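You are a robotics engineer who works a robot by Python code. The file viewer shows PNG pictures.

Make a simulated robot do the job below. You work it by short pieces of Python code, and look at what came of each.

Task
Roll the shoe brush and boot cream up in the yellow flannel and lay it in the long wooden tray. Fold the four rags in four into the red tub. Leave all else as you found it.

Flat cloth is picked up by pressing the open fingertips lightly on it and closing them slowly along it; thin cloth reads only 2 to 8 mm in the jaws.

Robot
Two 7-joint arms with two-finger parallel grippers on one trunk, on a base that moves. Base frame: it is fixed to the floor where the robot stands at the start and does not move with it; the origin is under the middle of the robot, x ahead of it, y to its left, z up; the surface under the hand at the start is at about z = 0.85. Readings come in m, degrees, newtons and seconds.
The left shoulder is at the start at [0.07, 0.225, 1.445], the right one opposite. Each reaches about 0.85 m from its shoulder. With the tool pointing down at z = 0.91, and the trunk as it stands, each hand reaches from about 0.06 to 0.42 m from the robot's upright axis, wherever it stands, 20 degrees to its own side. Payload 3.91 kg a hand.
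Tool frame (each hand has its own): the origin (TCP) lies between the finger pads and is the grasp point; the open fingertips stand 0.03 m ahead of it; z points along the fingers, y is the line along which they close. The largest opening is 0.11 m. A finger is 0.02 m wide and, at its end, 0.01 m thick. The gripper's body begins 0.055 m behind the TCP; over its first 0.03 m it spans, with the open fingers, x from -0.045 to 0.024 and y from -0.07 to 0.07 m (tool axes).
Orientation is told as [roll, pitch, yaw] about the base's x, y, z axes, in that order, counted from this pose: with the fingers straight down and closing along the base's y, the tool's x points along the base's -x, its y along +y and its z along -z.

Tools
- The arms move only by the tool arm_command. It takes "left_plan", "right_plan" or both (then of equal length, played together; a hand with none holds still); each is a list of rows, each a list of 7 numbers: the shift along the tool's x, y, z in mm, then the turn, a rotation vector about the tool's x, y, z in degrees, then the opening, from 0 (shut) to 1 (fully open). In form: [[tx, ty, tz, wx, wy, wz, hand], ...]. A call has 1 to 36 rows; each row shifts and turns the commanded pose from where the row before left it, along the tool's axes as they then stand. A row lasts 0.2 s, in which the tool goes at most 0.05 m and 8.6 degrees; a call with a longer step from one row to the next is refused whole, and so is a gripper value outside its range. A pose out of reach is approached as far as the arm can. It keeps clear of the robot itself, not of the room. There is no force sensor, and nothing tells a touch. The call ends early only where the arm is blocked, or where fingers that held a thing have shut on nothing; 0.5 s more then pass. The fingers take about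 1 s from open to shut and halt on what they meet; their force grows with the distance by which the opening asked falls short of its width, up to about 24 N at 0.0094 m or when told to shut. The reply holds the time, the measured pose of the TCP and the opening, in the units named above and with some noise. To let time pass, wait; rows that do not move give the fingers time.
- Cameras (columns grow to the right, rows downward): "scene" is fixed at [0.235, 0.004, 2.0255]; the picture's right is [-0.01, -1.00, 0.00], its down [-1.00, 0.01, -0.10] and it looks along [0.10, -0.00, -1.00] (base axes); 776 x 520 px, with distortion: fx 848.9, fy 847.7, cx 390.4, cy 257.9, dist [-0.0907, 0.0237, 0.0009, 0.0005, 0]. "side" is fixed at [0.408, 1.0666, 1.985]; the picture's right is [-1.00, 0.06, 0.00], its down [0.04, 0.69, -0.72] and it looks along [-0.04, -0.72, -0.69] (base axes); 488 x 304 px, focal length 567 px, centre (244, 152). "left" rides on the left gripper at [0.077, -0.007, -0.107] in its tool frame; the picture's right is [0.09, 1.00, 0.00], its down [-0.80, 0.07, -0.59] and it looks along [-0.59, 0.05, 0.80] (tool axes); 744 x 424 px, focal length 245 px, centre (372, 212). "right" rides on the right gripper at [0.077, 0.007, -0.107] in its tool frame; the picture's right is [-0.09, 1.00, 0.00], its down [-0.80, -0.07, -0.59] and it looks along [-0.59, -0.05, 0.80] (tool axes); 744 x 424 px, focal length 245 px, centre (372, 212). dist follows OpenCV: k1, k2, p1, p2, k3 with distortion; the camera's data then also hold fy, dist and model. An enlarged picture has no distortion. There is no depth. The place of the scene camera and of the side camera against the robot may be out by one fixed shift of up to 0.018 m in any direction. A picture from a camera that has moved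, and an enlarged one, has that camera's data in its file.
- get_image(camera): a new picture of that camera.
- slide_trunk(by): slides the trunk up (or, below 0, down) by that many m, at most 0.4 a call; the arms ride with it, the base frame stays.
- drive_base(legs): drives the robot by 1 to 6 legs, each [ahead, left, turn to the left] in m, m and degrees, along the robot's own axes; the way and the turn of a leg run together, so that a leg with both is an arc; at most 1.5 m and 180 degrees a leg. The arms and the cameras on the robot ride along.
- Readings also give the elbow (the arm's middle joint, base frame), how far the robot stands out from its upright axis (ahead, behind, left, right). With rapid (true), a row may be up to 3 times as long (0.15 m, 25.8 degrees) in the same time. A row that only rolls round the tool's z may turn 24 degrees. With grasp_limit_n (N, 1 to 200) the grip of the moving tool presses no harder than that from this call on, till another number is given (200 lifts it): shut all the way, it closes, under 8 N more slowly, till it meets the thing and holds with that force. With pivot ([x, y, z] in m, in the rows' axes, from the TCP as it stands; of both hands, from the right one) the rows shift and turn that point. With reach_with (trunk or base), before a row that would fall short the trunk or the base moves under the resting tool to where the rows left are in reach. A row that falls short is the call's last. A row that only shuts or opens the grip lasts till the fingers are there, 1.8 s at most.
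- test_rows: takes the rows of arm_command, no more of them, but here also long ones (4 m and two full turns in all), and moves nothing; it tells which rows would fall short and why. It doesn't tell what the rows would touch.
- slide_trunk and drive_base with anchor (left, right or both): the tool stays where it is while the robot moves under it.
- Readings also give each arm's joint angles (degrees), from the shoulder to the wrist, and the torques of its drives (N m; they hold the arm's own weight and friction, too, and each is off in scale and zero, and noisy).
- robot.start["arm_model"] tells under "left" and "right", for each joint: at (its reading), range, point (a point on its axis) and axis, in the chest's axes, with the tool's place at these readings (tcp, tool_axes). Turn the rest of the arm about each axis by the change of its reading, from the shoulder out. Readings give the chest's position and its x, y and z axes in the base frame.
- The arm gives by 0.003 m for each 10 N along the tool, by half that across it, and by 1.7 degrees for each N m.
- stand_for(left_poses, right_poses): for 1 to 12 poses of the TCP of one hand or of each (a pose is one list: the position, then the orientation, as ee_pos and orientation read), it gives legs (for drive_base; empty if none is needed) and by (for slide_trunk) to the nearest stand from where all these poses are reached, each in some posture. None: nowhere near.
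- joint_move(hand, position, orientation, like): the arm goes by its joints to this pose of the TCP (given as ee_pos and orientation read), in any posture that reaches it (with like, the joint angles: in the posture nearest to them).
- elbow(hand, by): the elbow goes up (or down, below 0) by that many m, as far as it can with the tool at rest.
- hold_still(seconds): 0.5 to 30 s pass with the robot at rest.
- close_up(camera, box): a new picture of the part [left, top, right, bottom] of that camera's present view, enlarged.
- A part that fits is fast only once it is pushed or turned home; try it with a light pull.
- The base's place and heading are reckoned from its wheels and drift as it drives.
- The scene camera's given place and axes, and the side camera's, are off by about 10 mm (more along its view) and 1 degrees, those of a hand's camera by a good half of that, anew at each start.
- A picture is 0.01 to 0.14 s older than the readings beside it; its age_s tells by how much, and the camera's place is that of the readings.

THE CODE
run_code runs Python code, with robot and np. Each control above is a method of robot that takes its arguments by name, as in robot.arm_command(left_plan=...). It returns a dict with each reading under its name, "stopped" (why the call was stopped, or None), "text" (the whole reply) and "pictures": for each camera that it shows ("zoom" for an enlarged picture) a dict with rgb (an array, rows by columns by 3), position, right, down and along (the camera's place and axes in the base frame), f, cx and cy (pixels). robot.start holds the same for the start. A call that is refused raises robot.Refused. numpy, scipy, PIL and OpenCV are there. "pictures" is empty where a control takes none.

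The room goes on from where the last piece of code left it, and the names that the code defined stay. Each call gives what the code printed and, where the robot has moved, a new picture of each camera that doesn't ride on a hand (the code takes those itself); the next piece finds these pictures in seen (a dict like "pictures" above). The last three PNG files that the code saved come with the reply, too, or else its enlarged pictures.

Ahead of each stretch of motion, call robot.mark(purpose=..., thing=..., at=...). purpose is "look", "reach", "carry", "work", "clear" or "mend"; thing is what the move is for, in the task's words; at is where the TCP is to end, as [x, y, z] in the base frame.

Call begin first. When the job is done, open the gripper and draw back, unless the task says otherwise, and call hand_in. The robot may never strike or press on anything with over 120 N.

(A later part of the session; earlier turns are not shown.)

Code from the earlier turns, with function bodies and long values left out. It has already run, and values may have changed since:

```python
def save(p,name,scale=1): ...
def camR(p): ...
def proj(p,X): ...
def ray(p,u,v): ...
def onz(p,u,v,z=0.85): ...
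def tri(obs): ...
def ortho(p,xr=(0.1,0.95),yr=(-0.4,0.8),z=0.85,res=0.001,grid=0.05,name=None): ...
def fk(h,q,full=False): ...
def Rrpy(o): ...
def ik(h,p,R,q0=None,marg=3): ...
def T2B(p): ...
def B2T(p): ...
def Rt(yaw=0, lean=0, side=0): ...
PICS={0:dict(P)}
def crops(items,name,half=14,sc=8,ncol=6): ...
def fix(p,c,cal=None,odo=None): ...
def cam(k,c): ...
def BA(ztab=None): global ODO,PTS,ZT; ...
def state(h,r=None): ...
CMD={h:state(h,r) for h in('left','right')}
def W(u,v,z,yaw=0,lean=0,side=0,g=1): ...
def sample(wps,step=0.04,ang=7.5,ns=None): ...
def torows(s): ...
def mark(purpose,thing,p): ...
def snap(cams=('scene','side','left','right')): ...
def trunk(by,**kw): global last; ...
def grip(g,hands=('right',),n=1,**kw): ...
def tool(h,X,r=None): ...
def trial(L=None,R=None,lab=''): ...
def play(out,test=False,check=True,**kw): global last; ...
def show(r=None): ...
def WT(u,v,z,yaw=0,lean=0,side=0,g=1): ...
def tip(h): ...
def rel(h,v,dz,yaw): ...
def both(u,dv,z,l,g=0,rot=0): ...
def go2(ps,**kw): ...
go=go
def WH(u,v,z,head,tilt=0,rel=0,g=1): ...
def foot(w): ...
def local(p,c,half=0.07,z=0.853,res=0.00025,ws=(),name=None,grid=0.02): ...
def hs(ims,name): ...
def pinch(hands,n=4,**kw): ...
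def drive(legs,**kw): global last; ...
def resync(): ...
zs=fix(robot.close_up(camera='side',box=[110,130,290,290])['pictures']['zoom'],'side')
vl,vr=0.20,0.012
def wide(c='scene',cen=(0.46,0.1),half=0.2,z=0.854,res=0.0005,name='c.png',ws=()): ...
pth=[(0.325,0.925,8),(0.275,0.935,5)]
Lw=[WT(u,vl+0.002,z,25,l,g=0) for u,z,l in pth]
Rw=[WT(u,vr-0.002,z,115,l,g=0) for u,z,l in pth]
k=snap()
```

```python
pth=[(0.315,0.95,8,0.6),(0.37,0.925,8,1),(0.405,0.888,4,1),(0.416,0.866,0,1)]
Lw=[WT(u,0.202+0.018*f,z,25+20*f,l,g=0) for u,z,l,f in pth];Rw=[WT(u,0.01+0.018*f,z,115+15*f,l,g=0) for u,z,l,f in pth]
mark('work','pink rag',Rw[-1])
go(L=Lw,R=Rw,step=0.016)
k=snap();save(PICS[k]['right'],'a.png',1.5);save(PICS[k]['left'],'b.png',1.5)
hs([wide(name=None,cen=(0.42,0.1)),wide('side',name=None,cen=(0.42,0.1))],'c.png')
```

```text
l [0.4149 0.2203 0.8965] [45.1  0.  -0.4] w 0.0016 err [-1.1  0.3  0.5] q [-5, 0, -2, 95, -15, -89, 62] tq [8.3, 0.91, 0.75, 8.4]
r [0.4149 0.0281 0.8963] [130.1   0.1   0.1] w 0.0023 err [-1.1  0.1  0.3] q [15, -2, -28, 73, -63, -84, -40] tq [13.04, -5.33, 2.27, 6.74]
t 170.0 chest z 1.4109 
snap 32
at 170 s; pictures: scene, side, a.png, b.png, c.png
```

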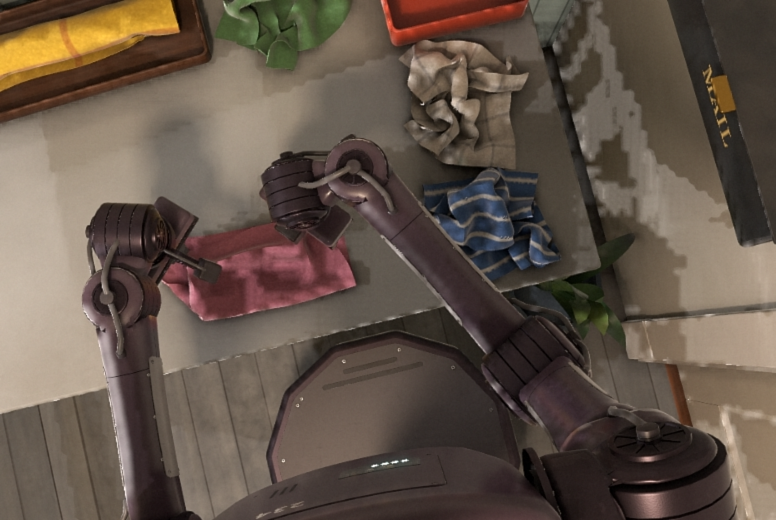

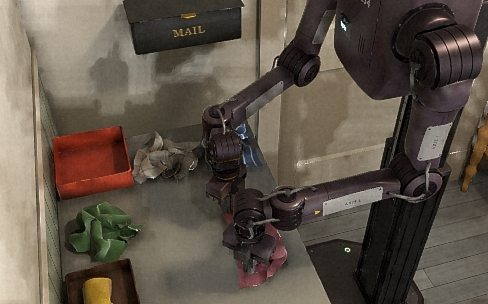

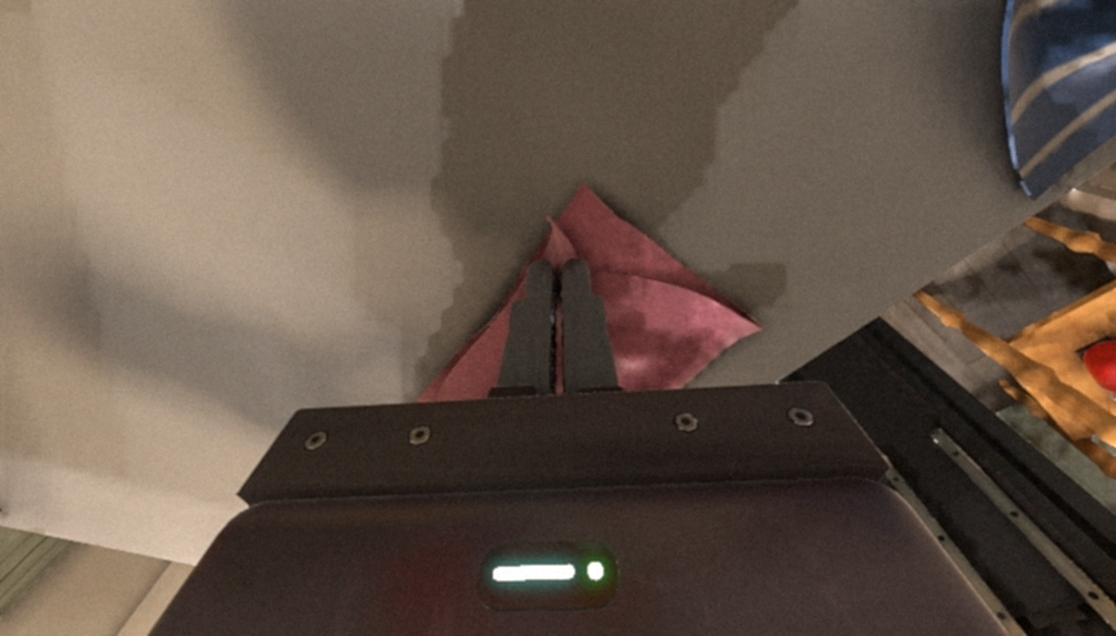

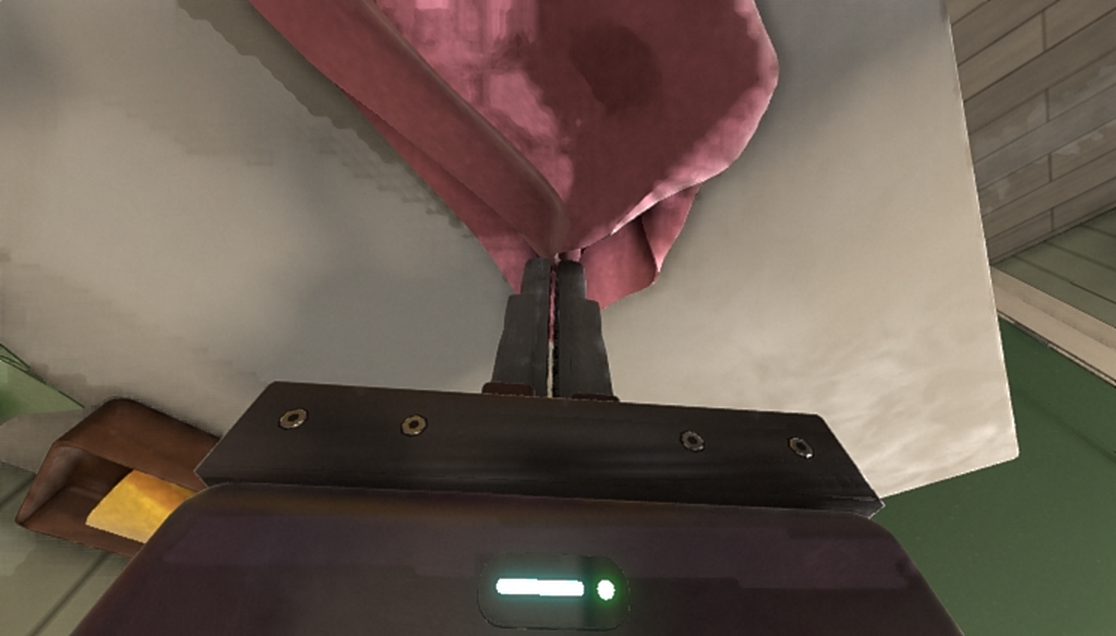

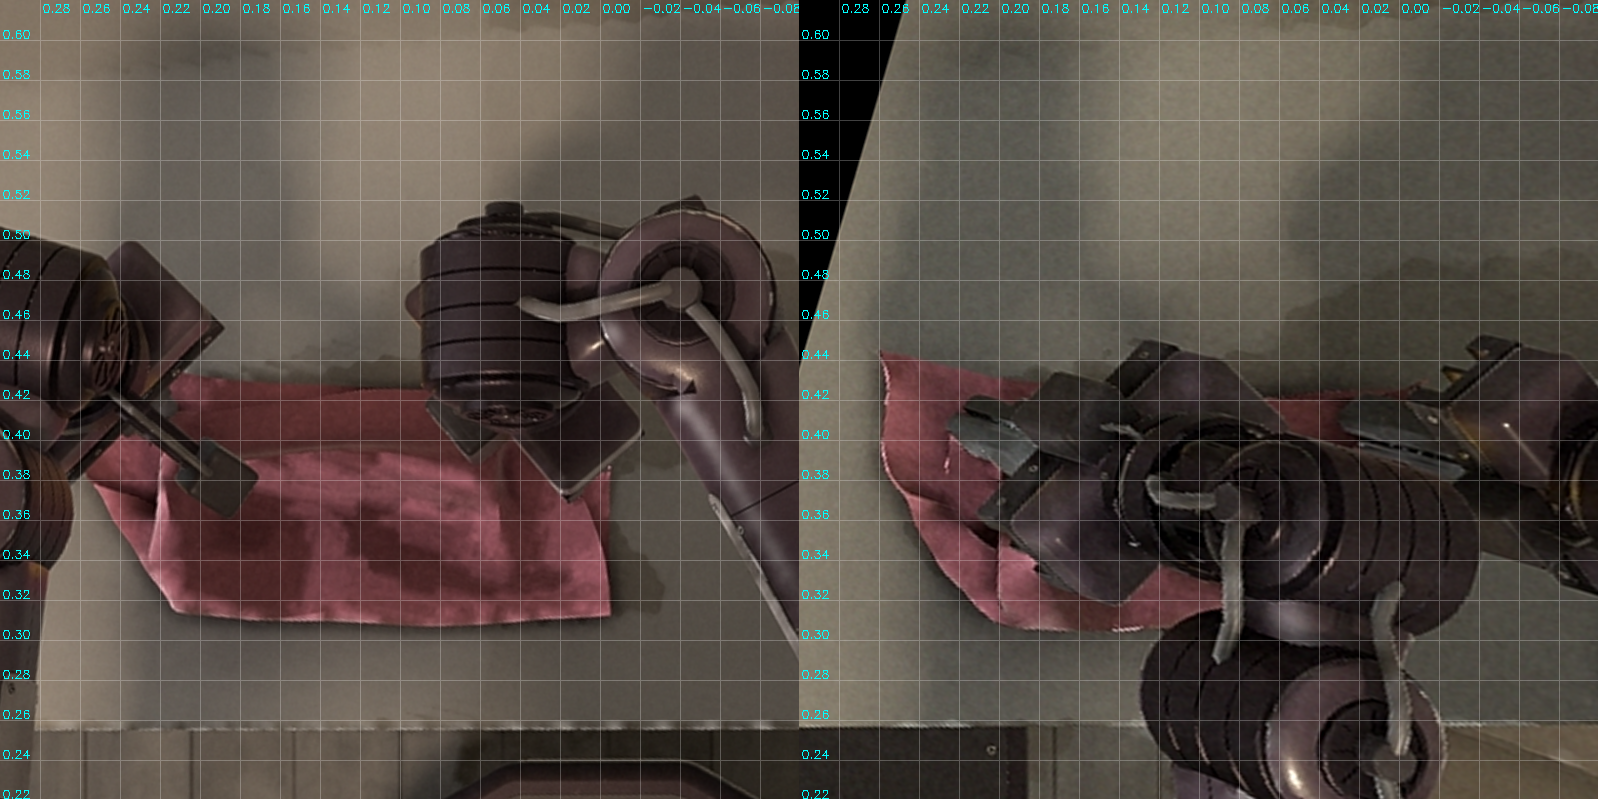

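```python
g1=0.034/.11
go(L=[WT(0.417,0.222,0.859,45,0,g=0)],R=[WT(0.413,0.024,0.859,130,0,g=0)],step=0.005)
mark('clear','pink rag',WT(0.42,0.0,0.93))
go(L=[WT(0.418,0.224,0.860,45,0,g=g1),WT(0.42,0.23,0.90,40,0,g=g1),WT(0.42,0.29,0.94,15,5,g=g1)],R=[WT(0.413,0.022,0.860,130,0,g=g1),WT(0.415,0.018,0.90,125,0,g=g1),WT(0.42,-0.03,0.94,100,5,g=g1)],ns=[4,2,3],step=0.03)
k=snap();save(PICS[k]['right'],'a.png',1.5);save(PICS[k]['left'],'b.png',1.5)
hs([wide(name=None,cen=(0.40,0.12),half=0.17,res=0.0004),wide('side',name=None,cen=(0.40,0.12),half=0.17,res=0.0004)],'c.png')
```

```text
l [0.4166 0.2214 0.8892] [45.1 -0.1 -0.5] w 0.002 err [-0.4 -0.6  0.2] q [-5, 0, -2, 93, -15, -88, 61] tq [8.53, 1.54, 2.0, 8.74]
r [0.4123 0.0257 0.8895] [130.1   0.    0.3] w 0.0023 err [-0.7  1.7  0.5] q [15, -1, -29, 73, -62, -82, -40] tq [13.4, -2.34, 2.42, 6.52]
t 170.6 chest z 1.4109 
l [0.4169 0.2907 0.9698] [15.   5.1 -0.2] w 0.0335 err [-0.5  0.7 -0.1] q [-5, -7, 16, 108, -31, -97, 28] tq [7.85, 0.9, -0.9, 9.07]
r [ 0.417  -0.03    0.9708] [99.9  5.2 -0.2] w 0.0339 err [-0.4 -0.   0.9] q [0, -1, -21, 101, -27, -97, -53] tq [9.88, -4.28, 0.31, 7.85]
t 175.8 chest z 1.411 
snap 33
at 176 s; pictures: scene, side, a.png, b.png, c.png
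```

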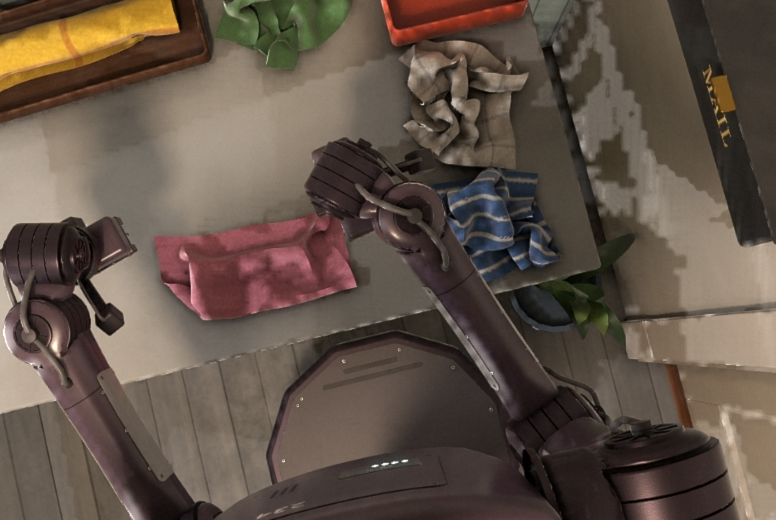

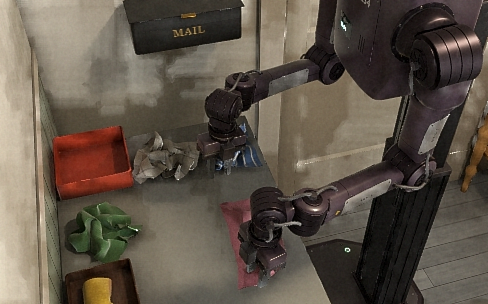

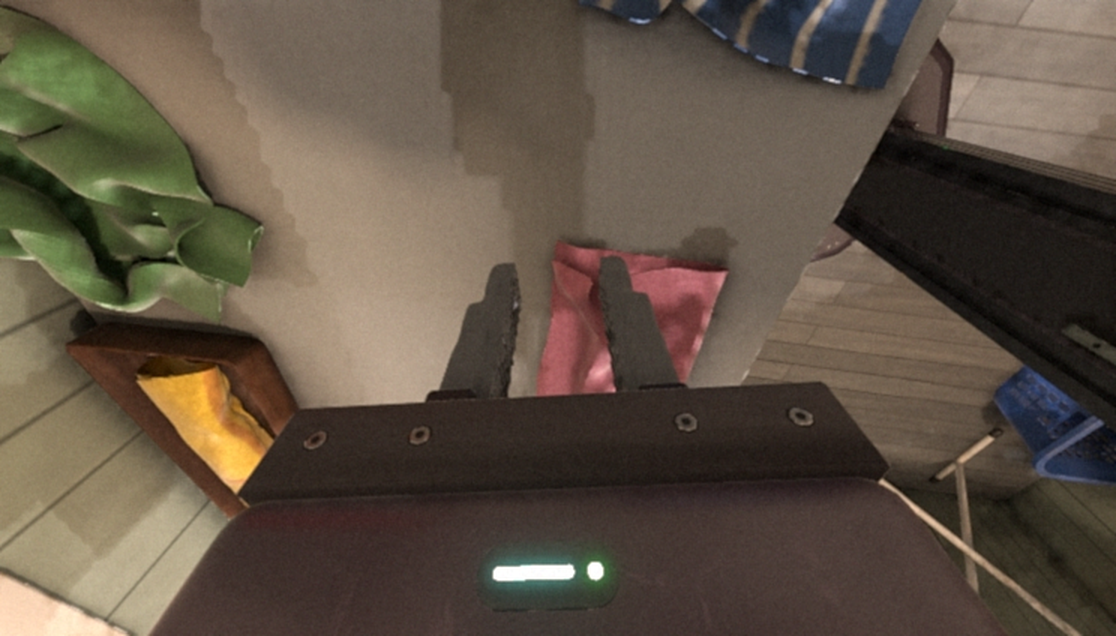

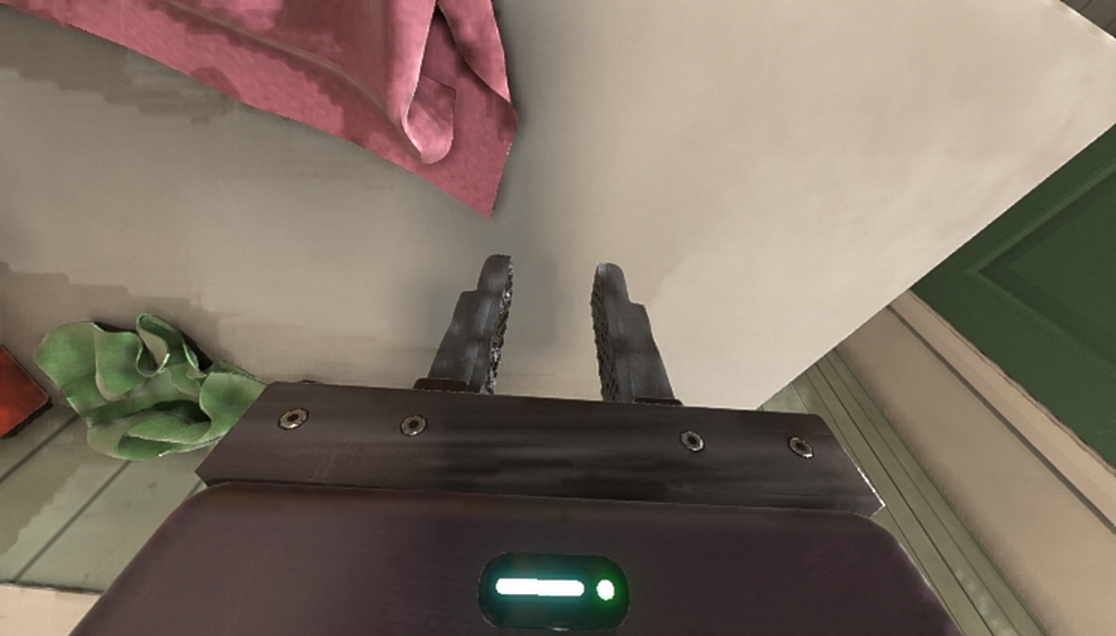

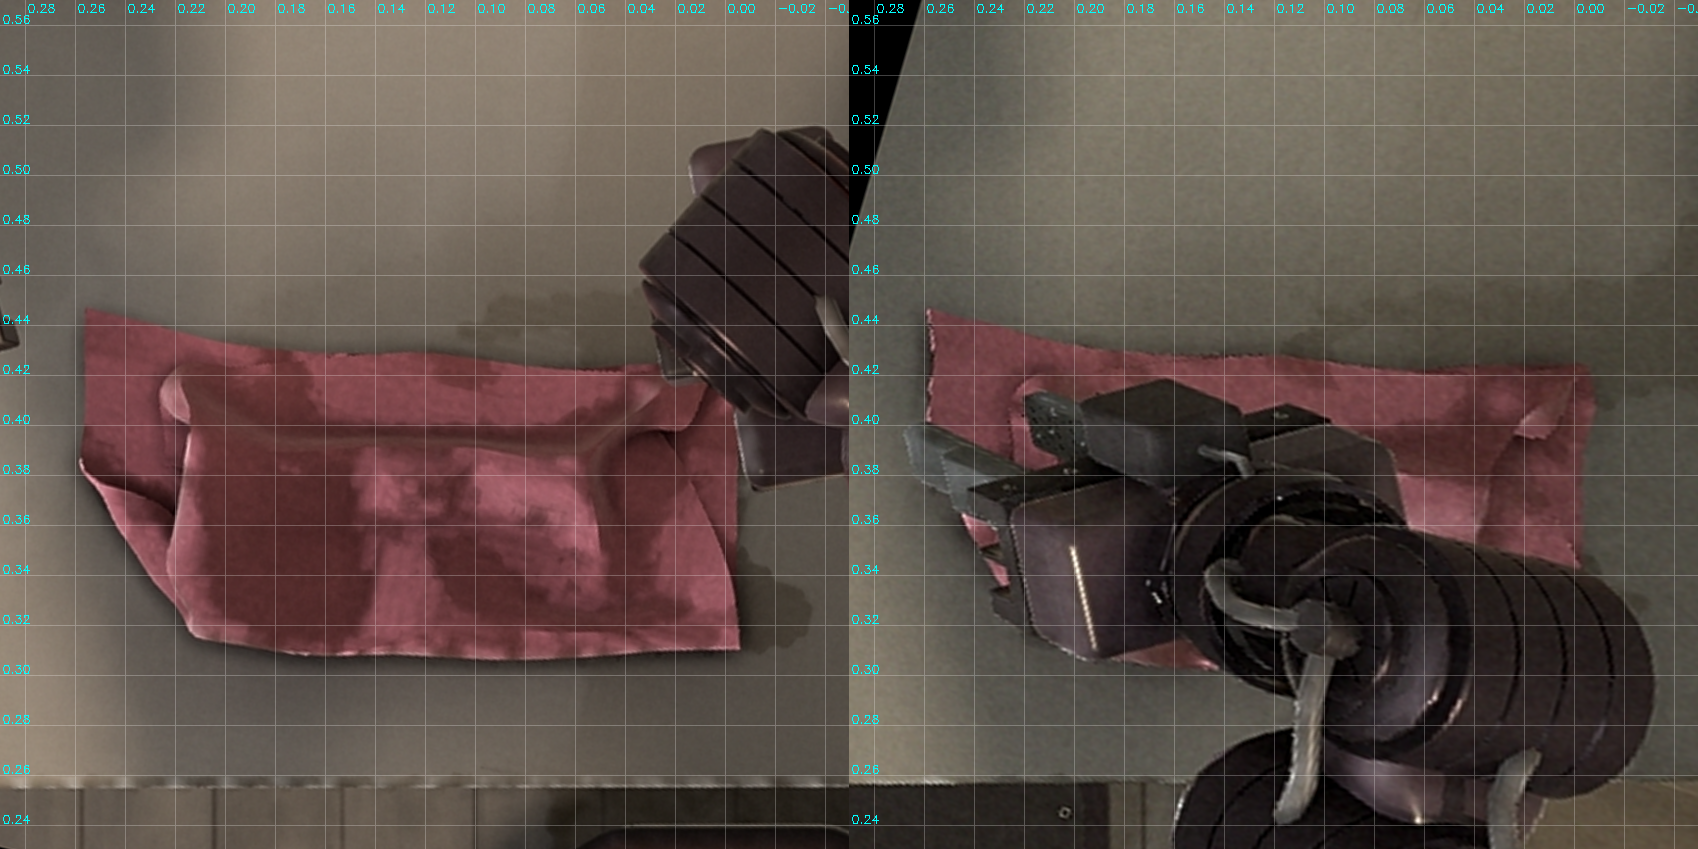

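```python
gp=0.036/.11
mark('mend','pink rag',WT(0.388,0.045,0.858))
go(R=[WT(0.39,0.04,0.895,90,0,g=0.42),WT(0.388,0.045,0.8585,90,0,g=0.42)],L=[WT(0.421,0.26,0.915,-50,0,g=gp),WT(0.421,0.245,0.89,-90,0,g=gp)],step=[0.03,0.012])
grip(0)
go(R=[WT(0.37,0.043,0.885,90,0,g=0),WT(0.315,0.04,0.885,90,0,g=0)],step=0.018)
k=snap();save(PICS[k]['right'],'a.png',1.5)
hs([wide(name=None,cen=(0.40,0.12),half=0.17,res=0.0004),local(cam(k,'left'),(0.40,0.12),half=0.17,res=0.0004)],'c.png')
```

```text
15 rows: left hand would fall short: row 2, 3, 4, 5, 6, 7, 8, 9, 10, 11, 12, 13, 14, 15 (row 2: the arm would meet the robot's body; short by 0.002 m and 3.0 degrees; another posture of the arm reaches the last pose; with reach_with the robot looks for a place from which the rows are in reach)
Traceback (most recent call last):
  File "code60", line 4, in <module>
    go(R=[WT(0.39,0.04,0.895,90,0,g=0.42),WT(0.388,0.045,0.8585,90,0,g=0.42)],L=[WT(0.421,0.26,0.915,-50,0,g=gp),WT(0.421,0.245,0.89,-90,0,g=gp)],step=[0.03,0.012])
    ~~^^^^^^^^^^^^^^^^^^^^^^^^^^^^^^^^^^^^^^^^^^^^^^^^^^^^^^^^^^^^^^^^^^^^^^^^^^^^^^^^^^^^^^^^^^^^^^^^^^^^^^^^^^^^^^^^^^^^^^^^^^^^^^^^^^^^^^^^^^^^^^^^^^^^^^^^^^^^^^
  File "code23", line 26, in go
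    return play(sample(w,step,ang,ns),test,**kw)
  File "code23", line 13, in play
    if not ok: raise RuntimeError('dry run failed, nothing moved')
               ^^^^^^^^^^^^^^^^^^^^^^^^^^^^^^^^^^^^^^^^^^^^^^^^^^^
RuntimeError: dry run failed, nothing moved
at 176 s; pictures: scene, side
```

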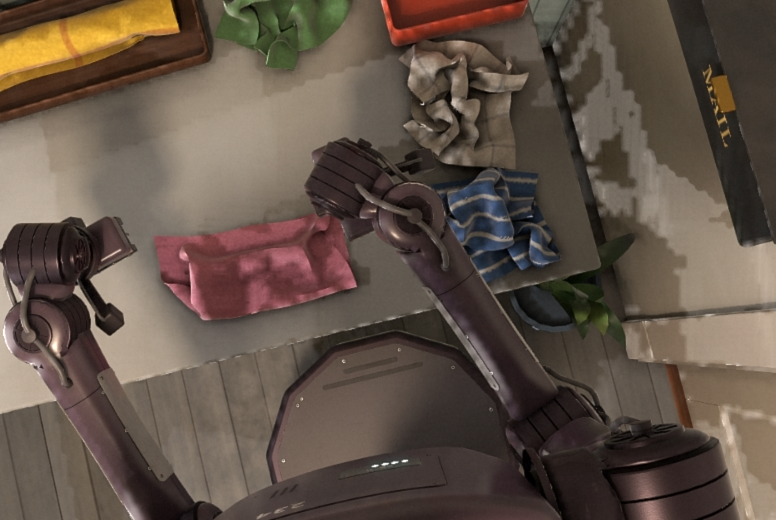

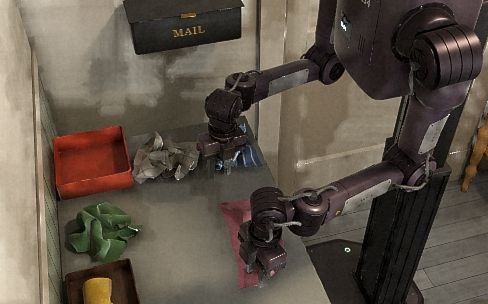

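```python
go(R=[WT(0.41,-0.01,0.93,97,3,g=0.4),WT(0.39,0.04,0.895,90,0,g=0.42),WT(0.388,0.045,0.8585,90,0,g=0.42)],L=[WT(0.425,0.28,0.92,5,11,g=gp),WT(0.421,0.26,0.905,-50,8,g=gp),WT(0.421,0.245,0.89,-90,0,g=gp)],step=[0.03,0.03,0.012])
grip(0)
go(R=[WT(0.37,0.043,0.885,90,0,g=0),WT(0.315,0.04,0.885,90,0,g=0)],step=0.018)
k=snap();save(PICS[k]['right'],'a.png',1.5)
hs([wide(name=None,cen=(0.40,0.12),half=0.17,res=0.0004),local(cam(k,'left'),(0.40,0.12),half=0.17,res=0.0004)],'c.png')
```

```text
l [0.4205 0.2451 0.9198] [-89.9  -0.1   0.1] w 0.0367 err [-0.5  0.1 -0.2] q [3, -5, 15, 90, -70, -96, -35] tq [10.04, -0.25, -0.65, 8.02]
r [0.3885 0.0445 0.888 ] [90.  -0.2 -0.2] w 0.0456 err [ 0.5 -0.5 -0.5] q [5, -2, -34, 82, -18, -88, -38] tq [10.15, -8.05, 1.21, 7.5]
t 181.3 chest z 1.4108 
l [0.4205 0.2451 0.9198] [-89.9  -0.1   0.1] w 0.0367 err [-0.5  0.1 -0.2] q [3, -5, 15, 90, -70, -96, -35] tq [10.02, 0.06, -0.68, 8.12]
r [0.3879 0.044  0.8878] [90. -0. -0.] w 0.0027 err [-0.1 -1.  -0.7] q [5, -2, -34, 83, -18, -87, -38] tq [9.43, -7.04, 0.81, 7.4]
t 182.9 chest z 1.4108 
l [0.4206 0.2457 0.9199] [-89.9  -0.1   0.1] w 0.0367 err [-0.4  0.7 -0.1] q [3, -5, 16, 90, -70, -96, -35] tq [10.41, 0.34, -0.98, 8.04]
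r [0.315  0.0392 0.9141] [90. -0. -0.] w 0.0027 err [ 0.  -0.8 -0.9] q [-6, 4, -39, 99, -18, -92, -33] tq [6.23, -6.78, 0.79, 7.52]
t 184.7 chest z 1.4108 
snap 34
at 185 s; pictures: scene, side, a.png, c.png
```

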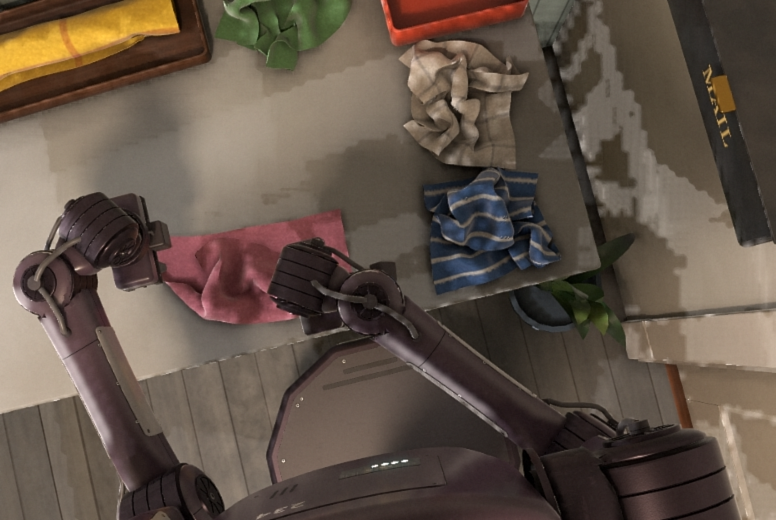

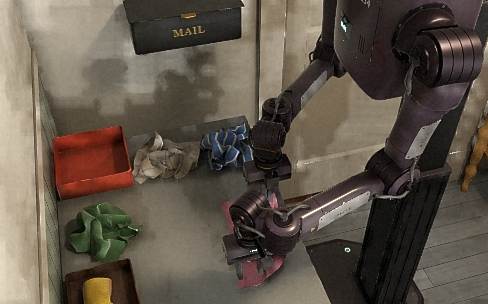

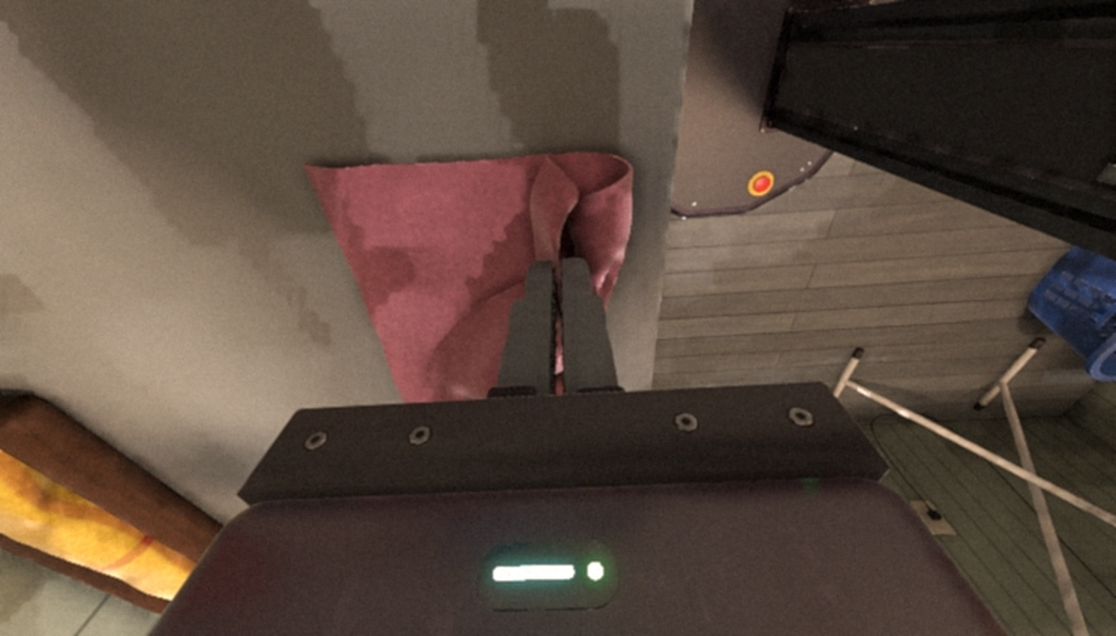

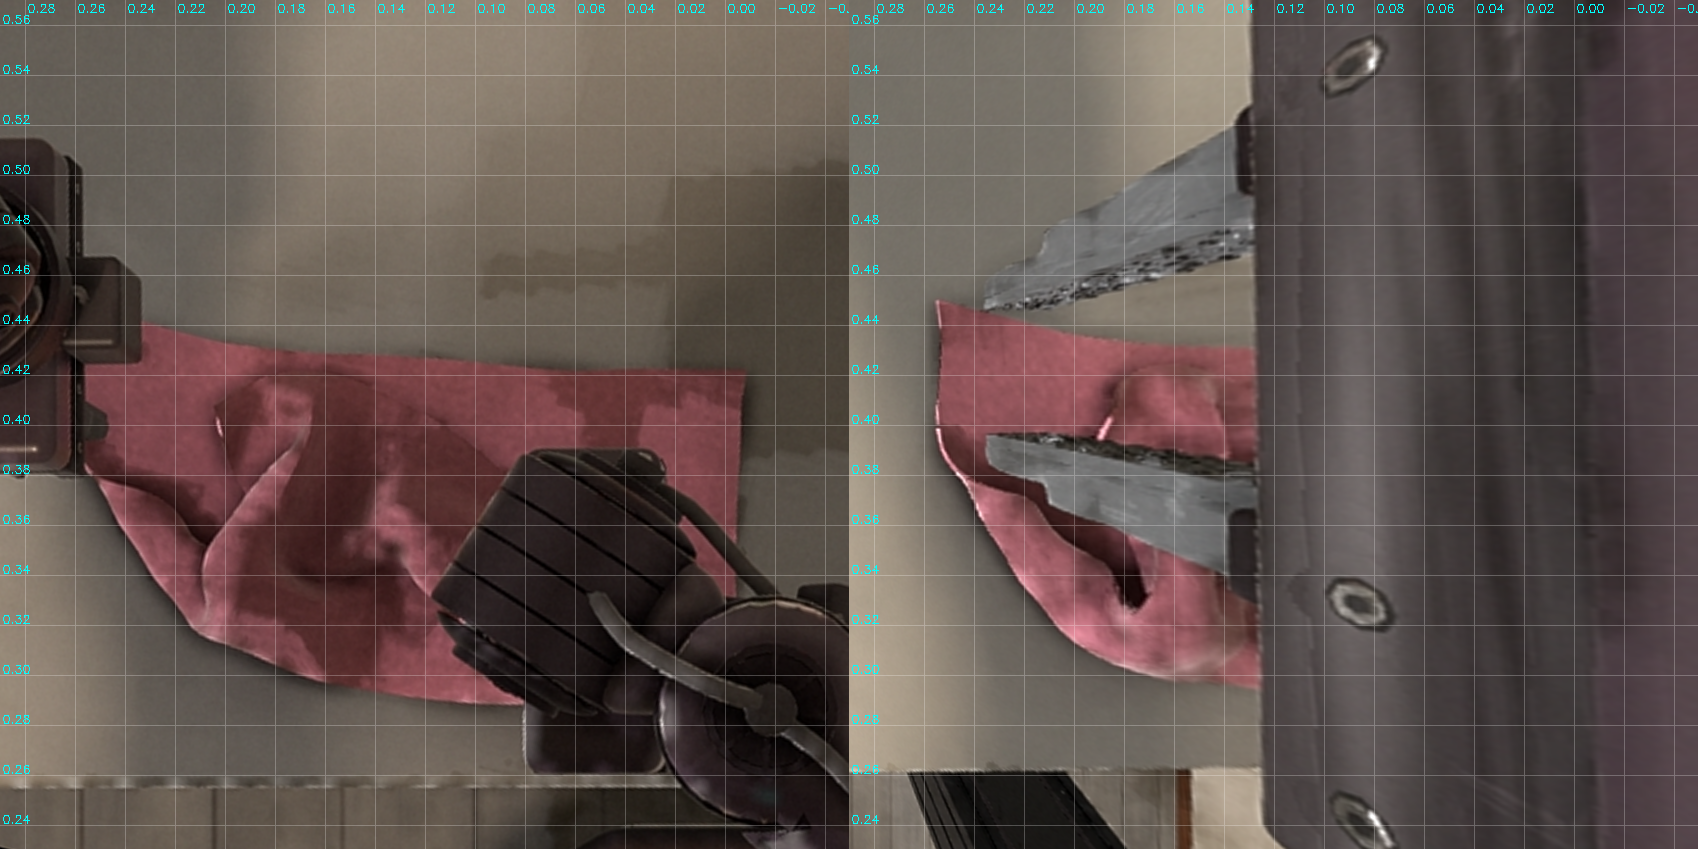

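```python
OFF=np.zeros(3)
_fix=fix
def fix(p,c,cal=None,odo=None):
    q=_fix(p,c,cal,odo)
    if c in('scene','side'): q['position']=q['position']+OFF
    return q
print('LR right cam',onz(cam(k,'right'),305/1.5,166/1.5,0.854),'scene',onz(cam(k,'scene'),342,209.5,0.854))
tR=WT(0.400,0.006,0.8498,90,0,g=gp);tL=WT(0.421,0.243,0.8498,-90,0,g=gp)
mark('reach','pink rag',tR)
go(R=[WT(0.313,0.04,0.886,90,0,g=gp),WT(0.325,0.033,0.915,90,0,g=gp),WT(0.39,0.008,0.90,90,0,g=gp),WT(0.400,0.006,0.875,90,0,g=gp)],ns=[3,0,0,0],step=0.025)
k=snap()
hs([local(cam(k,'left'),tL,ws=[tL]),local(cam(k,'right'),tR,ws=[tR])],'a.png')
```

```text
LR right cam [ 0.42298753 -0.00845681  0.854     ] scene [ 0.41976549 -0.01058806  0.854     ]
l [0.4206 0.2457 0.9198] [-89.9  -0.1   0.1] w 0.0367 err [-0.4  0.7 -0.2] q [3, -5, 16, 90, -70, -96, -35] tq [10.31, -0.07, -0.59, 7.91]
r [0.4003 0.0051 0.9043] [90.  -0.2 -0.1] w 0.0355 err [ 0.3 -0.9 -0.7] q [2, -1, -27, 88, -20, -91, -42] tq [8.97, -5.43, 0.5, 7.99]
t 187.6 chest z 1.4108 
snap 35
at 188 s; pictures: scene, side, a.png
```

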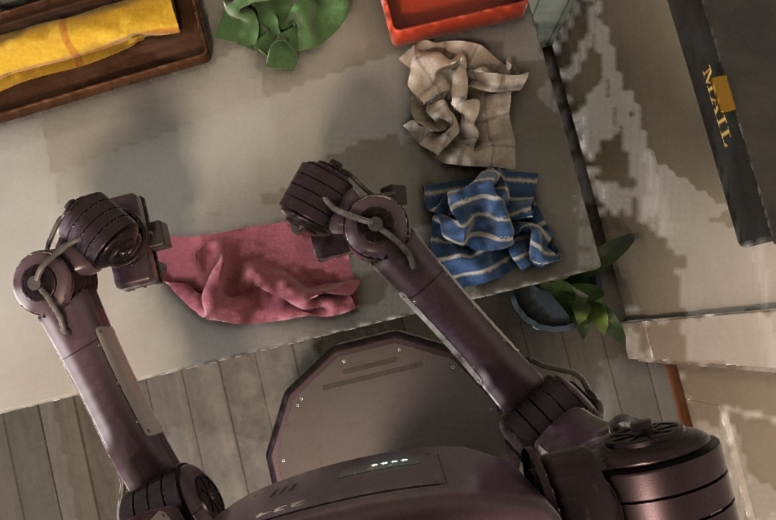

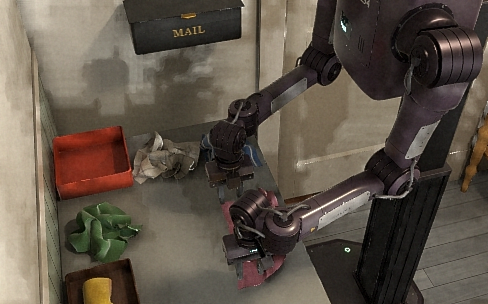

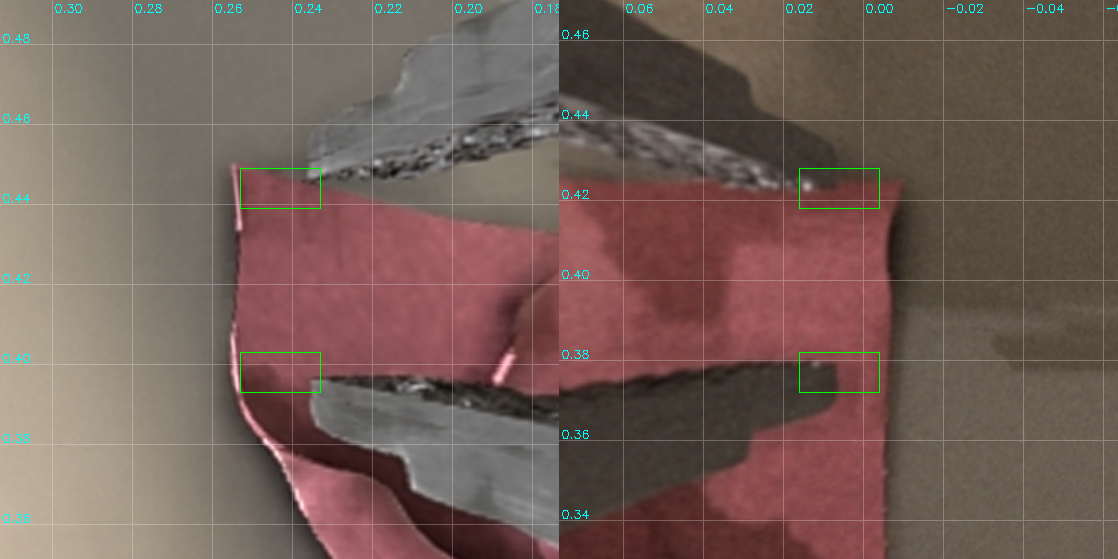

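```python
OFF[:]=[0.003,0.001,0]
tR=WT(0.398,0.006,0.8502,90,0,g=gp);tL=WT(0.419,0.2425,0.8496,-90,0,g=gp)
up=np.array([0,0,0.008,0,0,0,0])
go(L=[tL+up,tL],R=[tR+up,tR],step=[0.016,0.0042])
pinch(['left','right'])
k=snap();save(robot.close_up(camera='right',box=[220,40,540,280])['pictures']['zoom'],'a.png',1.2);save(robot.close_up(camera='left',box=[220,40,540,280])['pictures']['zoom'],'b.png',1.2)
```

```text
l [0.4186 0.2431 0.8812] [-89.7  -0.1  -0. ] w 0.0355 err [-0.4  0.6  1.6] q [2, 6, 4, 85, -64, -84, -30] tq [8.07, 1.18, 0.92, 6.77]
r [0.3982 0.0052 0.8817] [90.  -0.1 -0.1] w 0.0355 err [ 0.2 -0.8  1.5] q [3, 0, -29, 84, -20, -87, -42] tq [8.25, -5.12, 1.14, 6.51]
t 189.5 chest z 1.4108 
l [0.4188 0.2431 0.8812] [-89.7   0.1  -0.2] w 0.0 err [-0.2  0.6  1.6] q [2, 6, 4, 85, -64, -83, -30] tq [8.56, 1.2, 0.94, 6.86]
r [0.398  0.0055 0.8819] [90. -0. -0.] w 0.0023 err [ 0.  -0.5  1.7] q [3, 0, -29, 84, -20, -87, -42] tq [8.11, -4.62, 1.01, 6.48]
t 196.1 chest z 1.4108 
snap 36
at 196 s; pictures: scene, side, a.png, b.png
```

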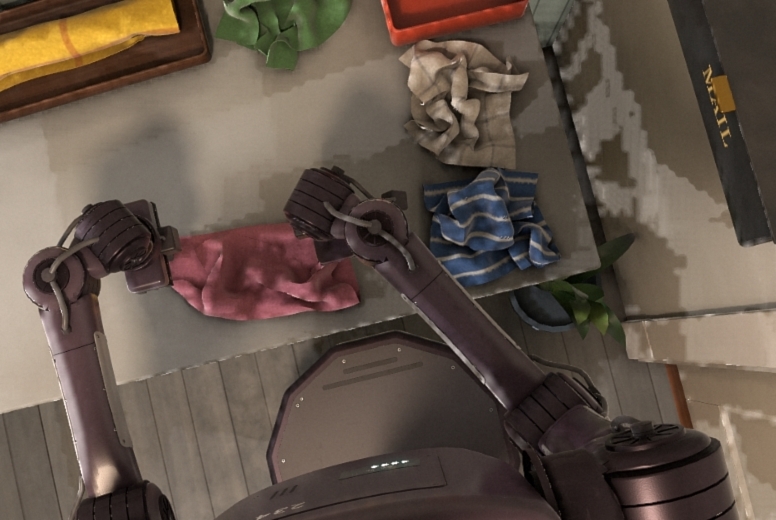

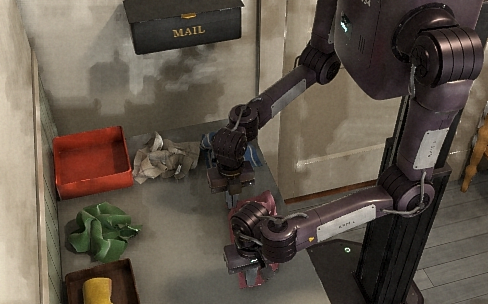

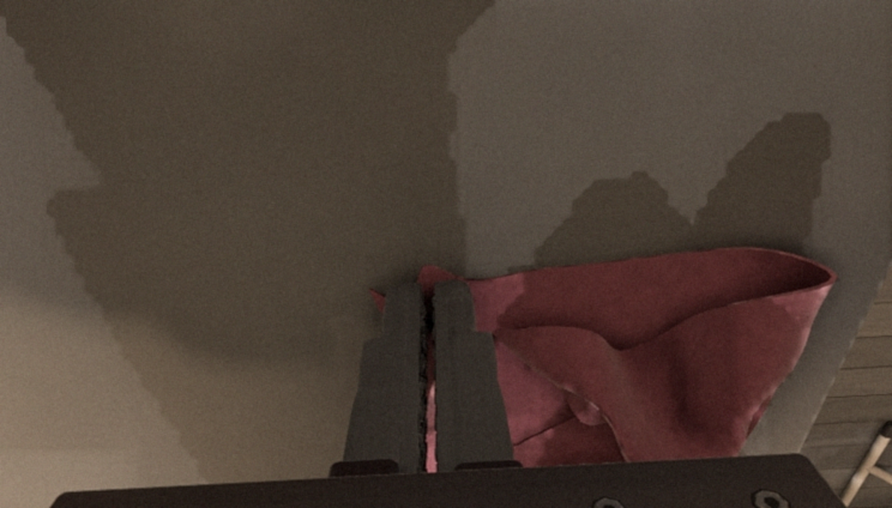

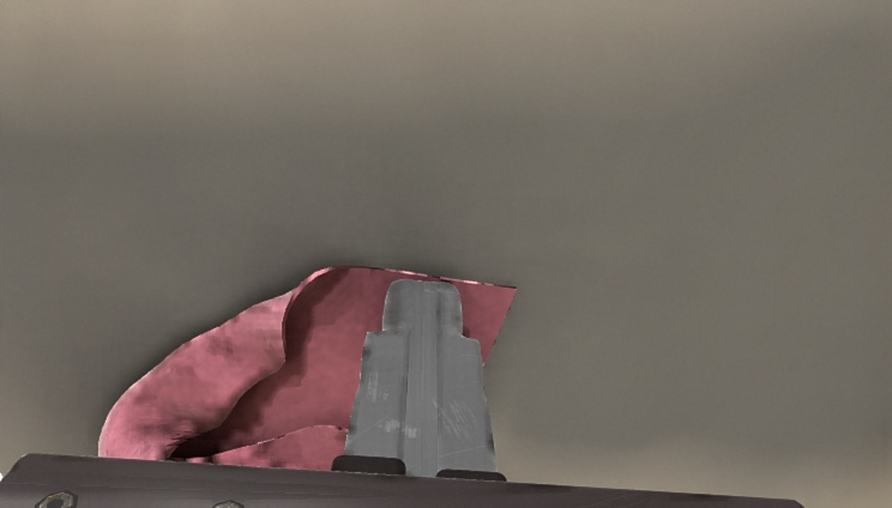

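```python
hs([local(cam(35,'left'),tL,ws=[tL]),local(cam(k,'left'),tL,ws=[tL]),local(cam(k,'right'),tR,ws=[tR])],'a.png')
```

```text
at 196 s; pictures: a.png
```

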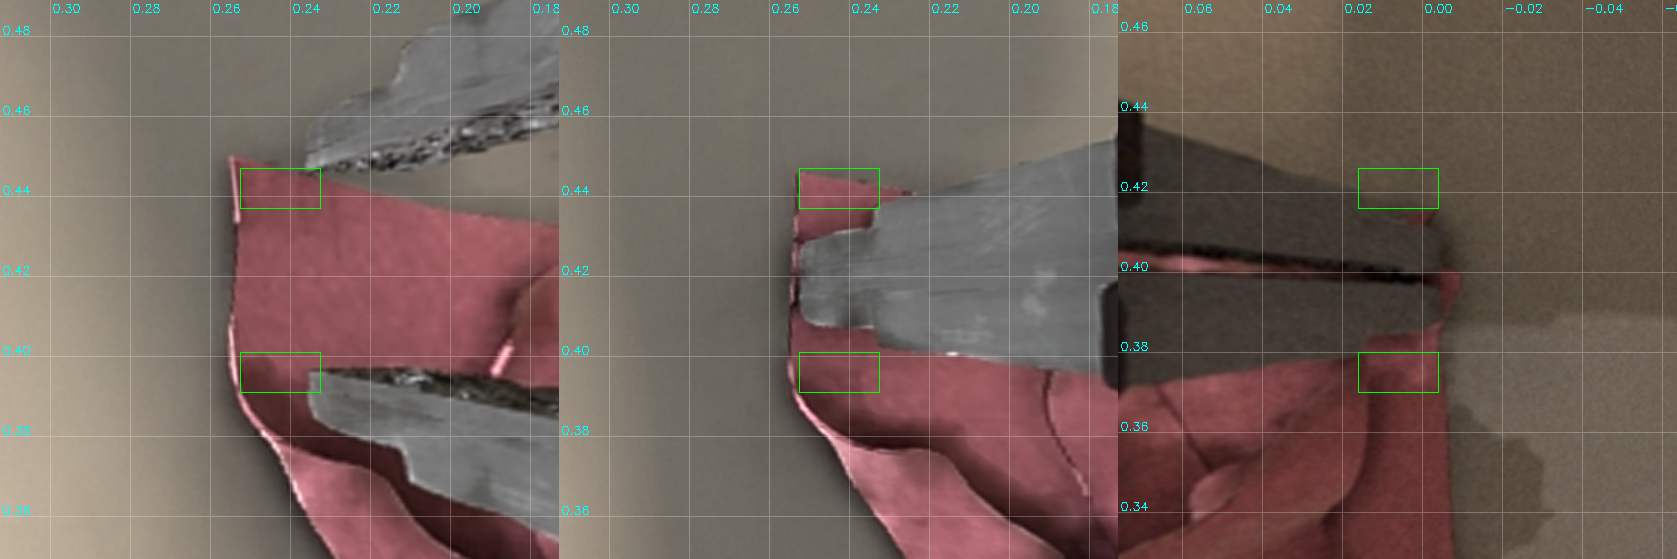

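```python
def slowpinch(spec,rate=0.004,**kw):
    """closing at `rate` m a row while the hand creeps along the closing line by spec[h] (vector, m)"""
    n=int(max(np.ceil(CMD[h][6]*0.11/rate) for h in spec));out={}
    for h,d in spec.items():
        a=CMD[h].copy();s=[a]
        for i in range(1,n+2):
            b=a.copy();b[6]=a[6]*max(0,1-i/n);b[:3]=a[:3]+np.array(d)*i/(n+1);s.append(b)
        out[h]=np.array(s)
    play(out,**kw)
g5=0.048/.11
tL=WT(0.411,0.239,0.8486,-90,0,g=g5)
mark('mend','pink rag',tL)
go(L=[WT(0.419,0.2425,0.862,-90,0,g=0),WT(0.411,0.239,0.866,-90,0,g=g5),WT(0.411,0.239,0.858,-90,0,g=g5),tL],ns=[1,3,2,2],step=0.02)
slowpinch({'left':(-0.014,0,0)})
k=snap();save(robot.close_up(camera='left',box=[220,40,540,280])['pictures']['zoom'],'b.png',1.2)
```

```text
l [0.4102 0.2397 0.8817] [-89.7   0.1   0.1] w 0.048 err [-0.8  0.7  3.1] q [1, 6, 3, 86, -64, -84, -29] tq [7.79, 1.79, 1.49, 5.83]
r [0.398  0.0054 0.8819] [89.9  0.1  0.1] w 0.0023 err [-0.  -0.6  1.7] q [3, 0, -29, 84, -20, -86, -42] tq [8.53, -4.63, 1.23, 6.08]
t 198.1 chest z 1.411 
l [0.3975 0.2392 0.8817] [-89.9  -0.    0.1] w 0.0 err [0.5 0.2 3.1] q [-2, 5, 4, 89, -65, -84, -28] tq [5.3, 1.3, 0.42, 6.08]
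r [0.3981 0.0054 0.8818] [90. -0. -0.] w 0.0023 err [ 0.1 -0.6  1.6] q [3, 0, -29, 84, -20, -87, -42] tq [8.12, -4.15, 0.99, 6.59]
t 201.2 chest z 1.4108 
snap 37
at 201 s; pictures: scene, side, b.png
```

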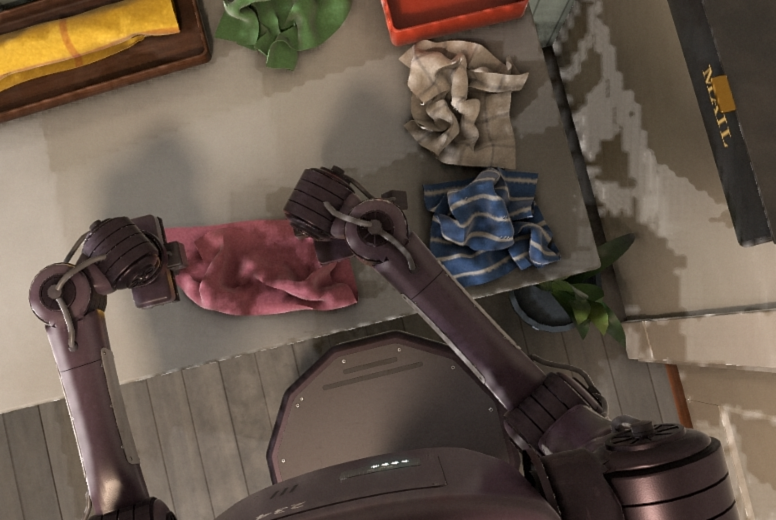

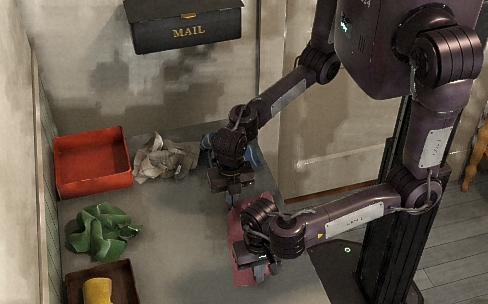

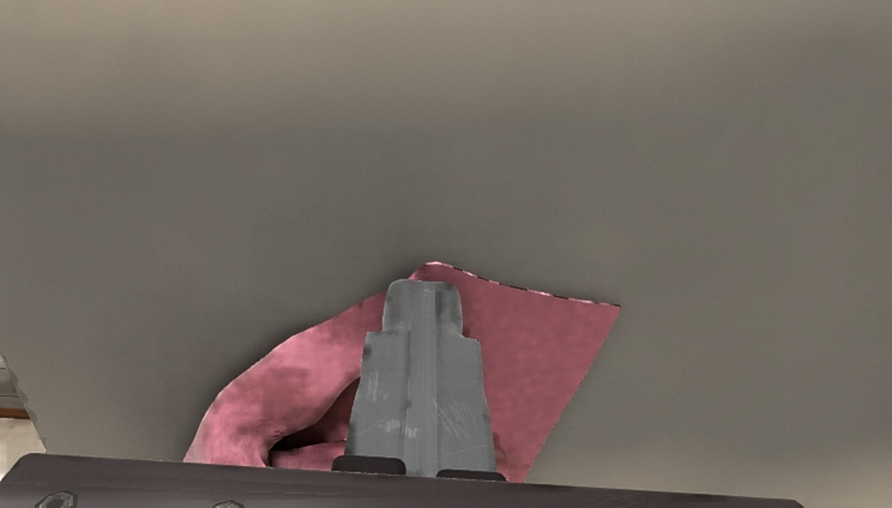

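```python
print(onz(cam(k,'left'),*proj(fix(robot.close_up(camera='left',box=[220,40,540,280])['pictures']['zoom'],'left'),[0,0,0])*0+[372,212]))
zl=fix(robot.close_up(camera='left',box=[220,40,540,280])['pictures']['zoom'],'left')
LL=onz(zl,620/1.2,306/1.2,0.854);print(LL)
g5=0.054/.11
d=np.array([np.cos(np.radians(215)),np.sin(np.radians(215))])
c=LL[:2]+0.016*d
tL=WH(c[0],c[1],0.8505,-145,g=g5)
go(L=[WT(0.399,0.239,0.868,-92,0,g=0),WH(c[0]-0.02,c[1],0.885,-120,g=g5),WH(c[0],c[1],0.875,-145,g=g5)],step=0.02)
k=snap()
hs([local(cam(k,'left'),tL,ws=[tL]),local(zl,tL,ws=[tL])],'a.png')
```

```text
[0.40221867 0.21576239 0.85      ]
[0.45693371 0.24634091 0.854     ]
l [0.4426 0.238  0.9045] [-145.    -0.1   -0.2] w 0.0542 err [-1.2  0.8 -0.5] q [7, 1, 8, 83, -68, -90, -86] tq [10.73, -0.06, 0.48, 8.39]
r [0.3981 0.0054 0.8819] [90. -0. -0.] w 0.0023 err [ 0.1 -0.6  1.7] q [3, 0, -29, 84, -20, -86, -42] tq [7.81, -5.19, 1.3, 6.59]
t 203.4 chest z 1.4113 
snap 38
at 203 s; pictures: scene, side, a.png
```

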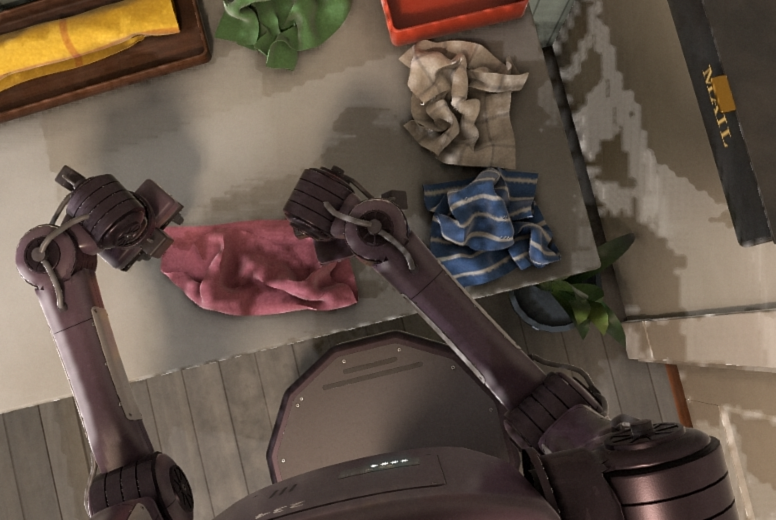

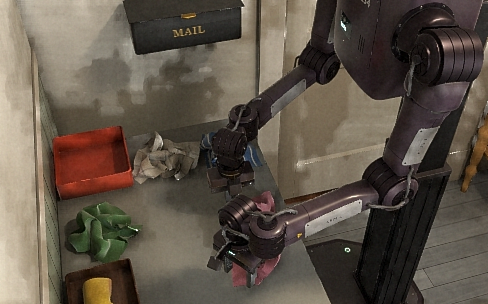

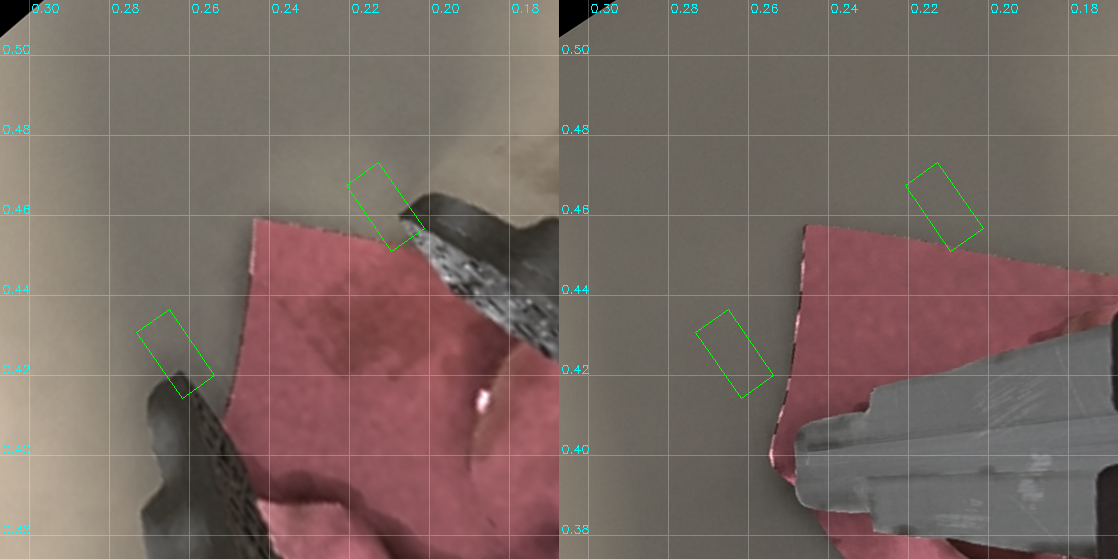

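```python
tL=WH(0.4462,0.2345,0.8502,-145,g=g5)
go(L=[tL+up,tL],step=[0.016,0.0042])
slowpinch({'left':(-0.001,-0.001,0)},rate=0.006)
k=snap();save(robot.close_up(camera='left',box=[220,40,540,280])['pictures']['zoom'],'b.png',1.2)
```

```text
l [0.4457 0.235  0.8802] [-144.8   -0.    -0.1] w 0.0542 err [-0.5  0.5  0. ] q [8, 7, 0, 79, -62, -82, -84] tq [11.32, 1.09, 1.46, 8.26]
r [0.3981 0.0055 0.8818] [89.9 -0.  -0. ] w 0.0023 err [ 0.1 -0.5  1.6] q [3, 0, -29, 84, -20, -86, -42] tq [8.15, -4.51, 0.88, 6.53]
t 204.5 chest z 1.4114 
l [0.4452 0.2343 0.8804] [-144.8    0.2   -0.2] w 0.0023 err [-0.   0.8  0.2] q [7, 7, 0, 79, -62, -82, -84] tq [11.63, 0.89, 1.31, 7.85]
r [0.3981 0.0055 0.8818] [90. -0. -0.] w 0.0023 err [ 0.1 -0.5  1.6] q [3, 0, -29, 84, -20, -86, -42] tq [8.15, -4.45, 1.1, 6.4]
t 237.0 chest z 1.4114 
snap 39
at 237 s; pictures: scene, side, b.png
```

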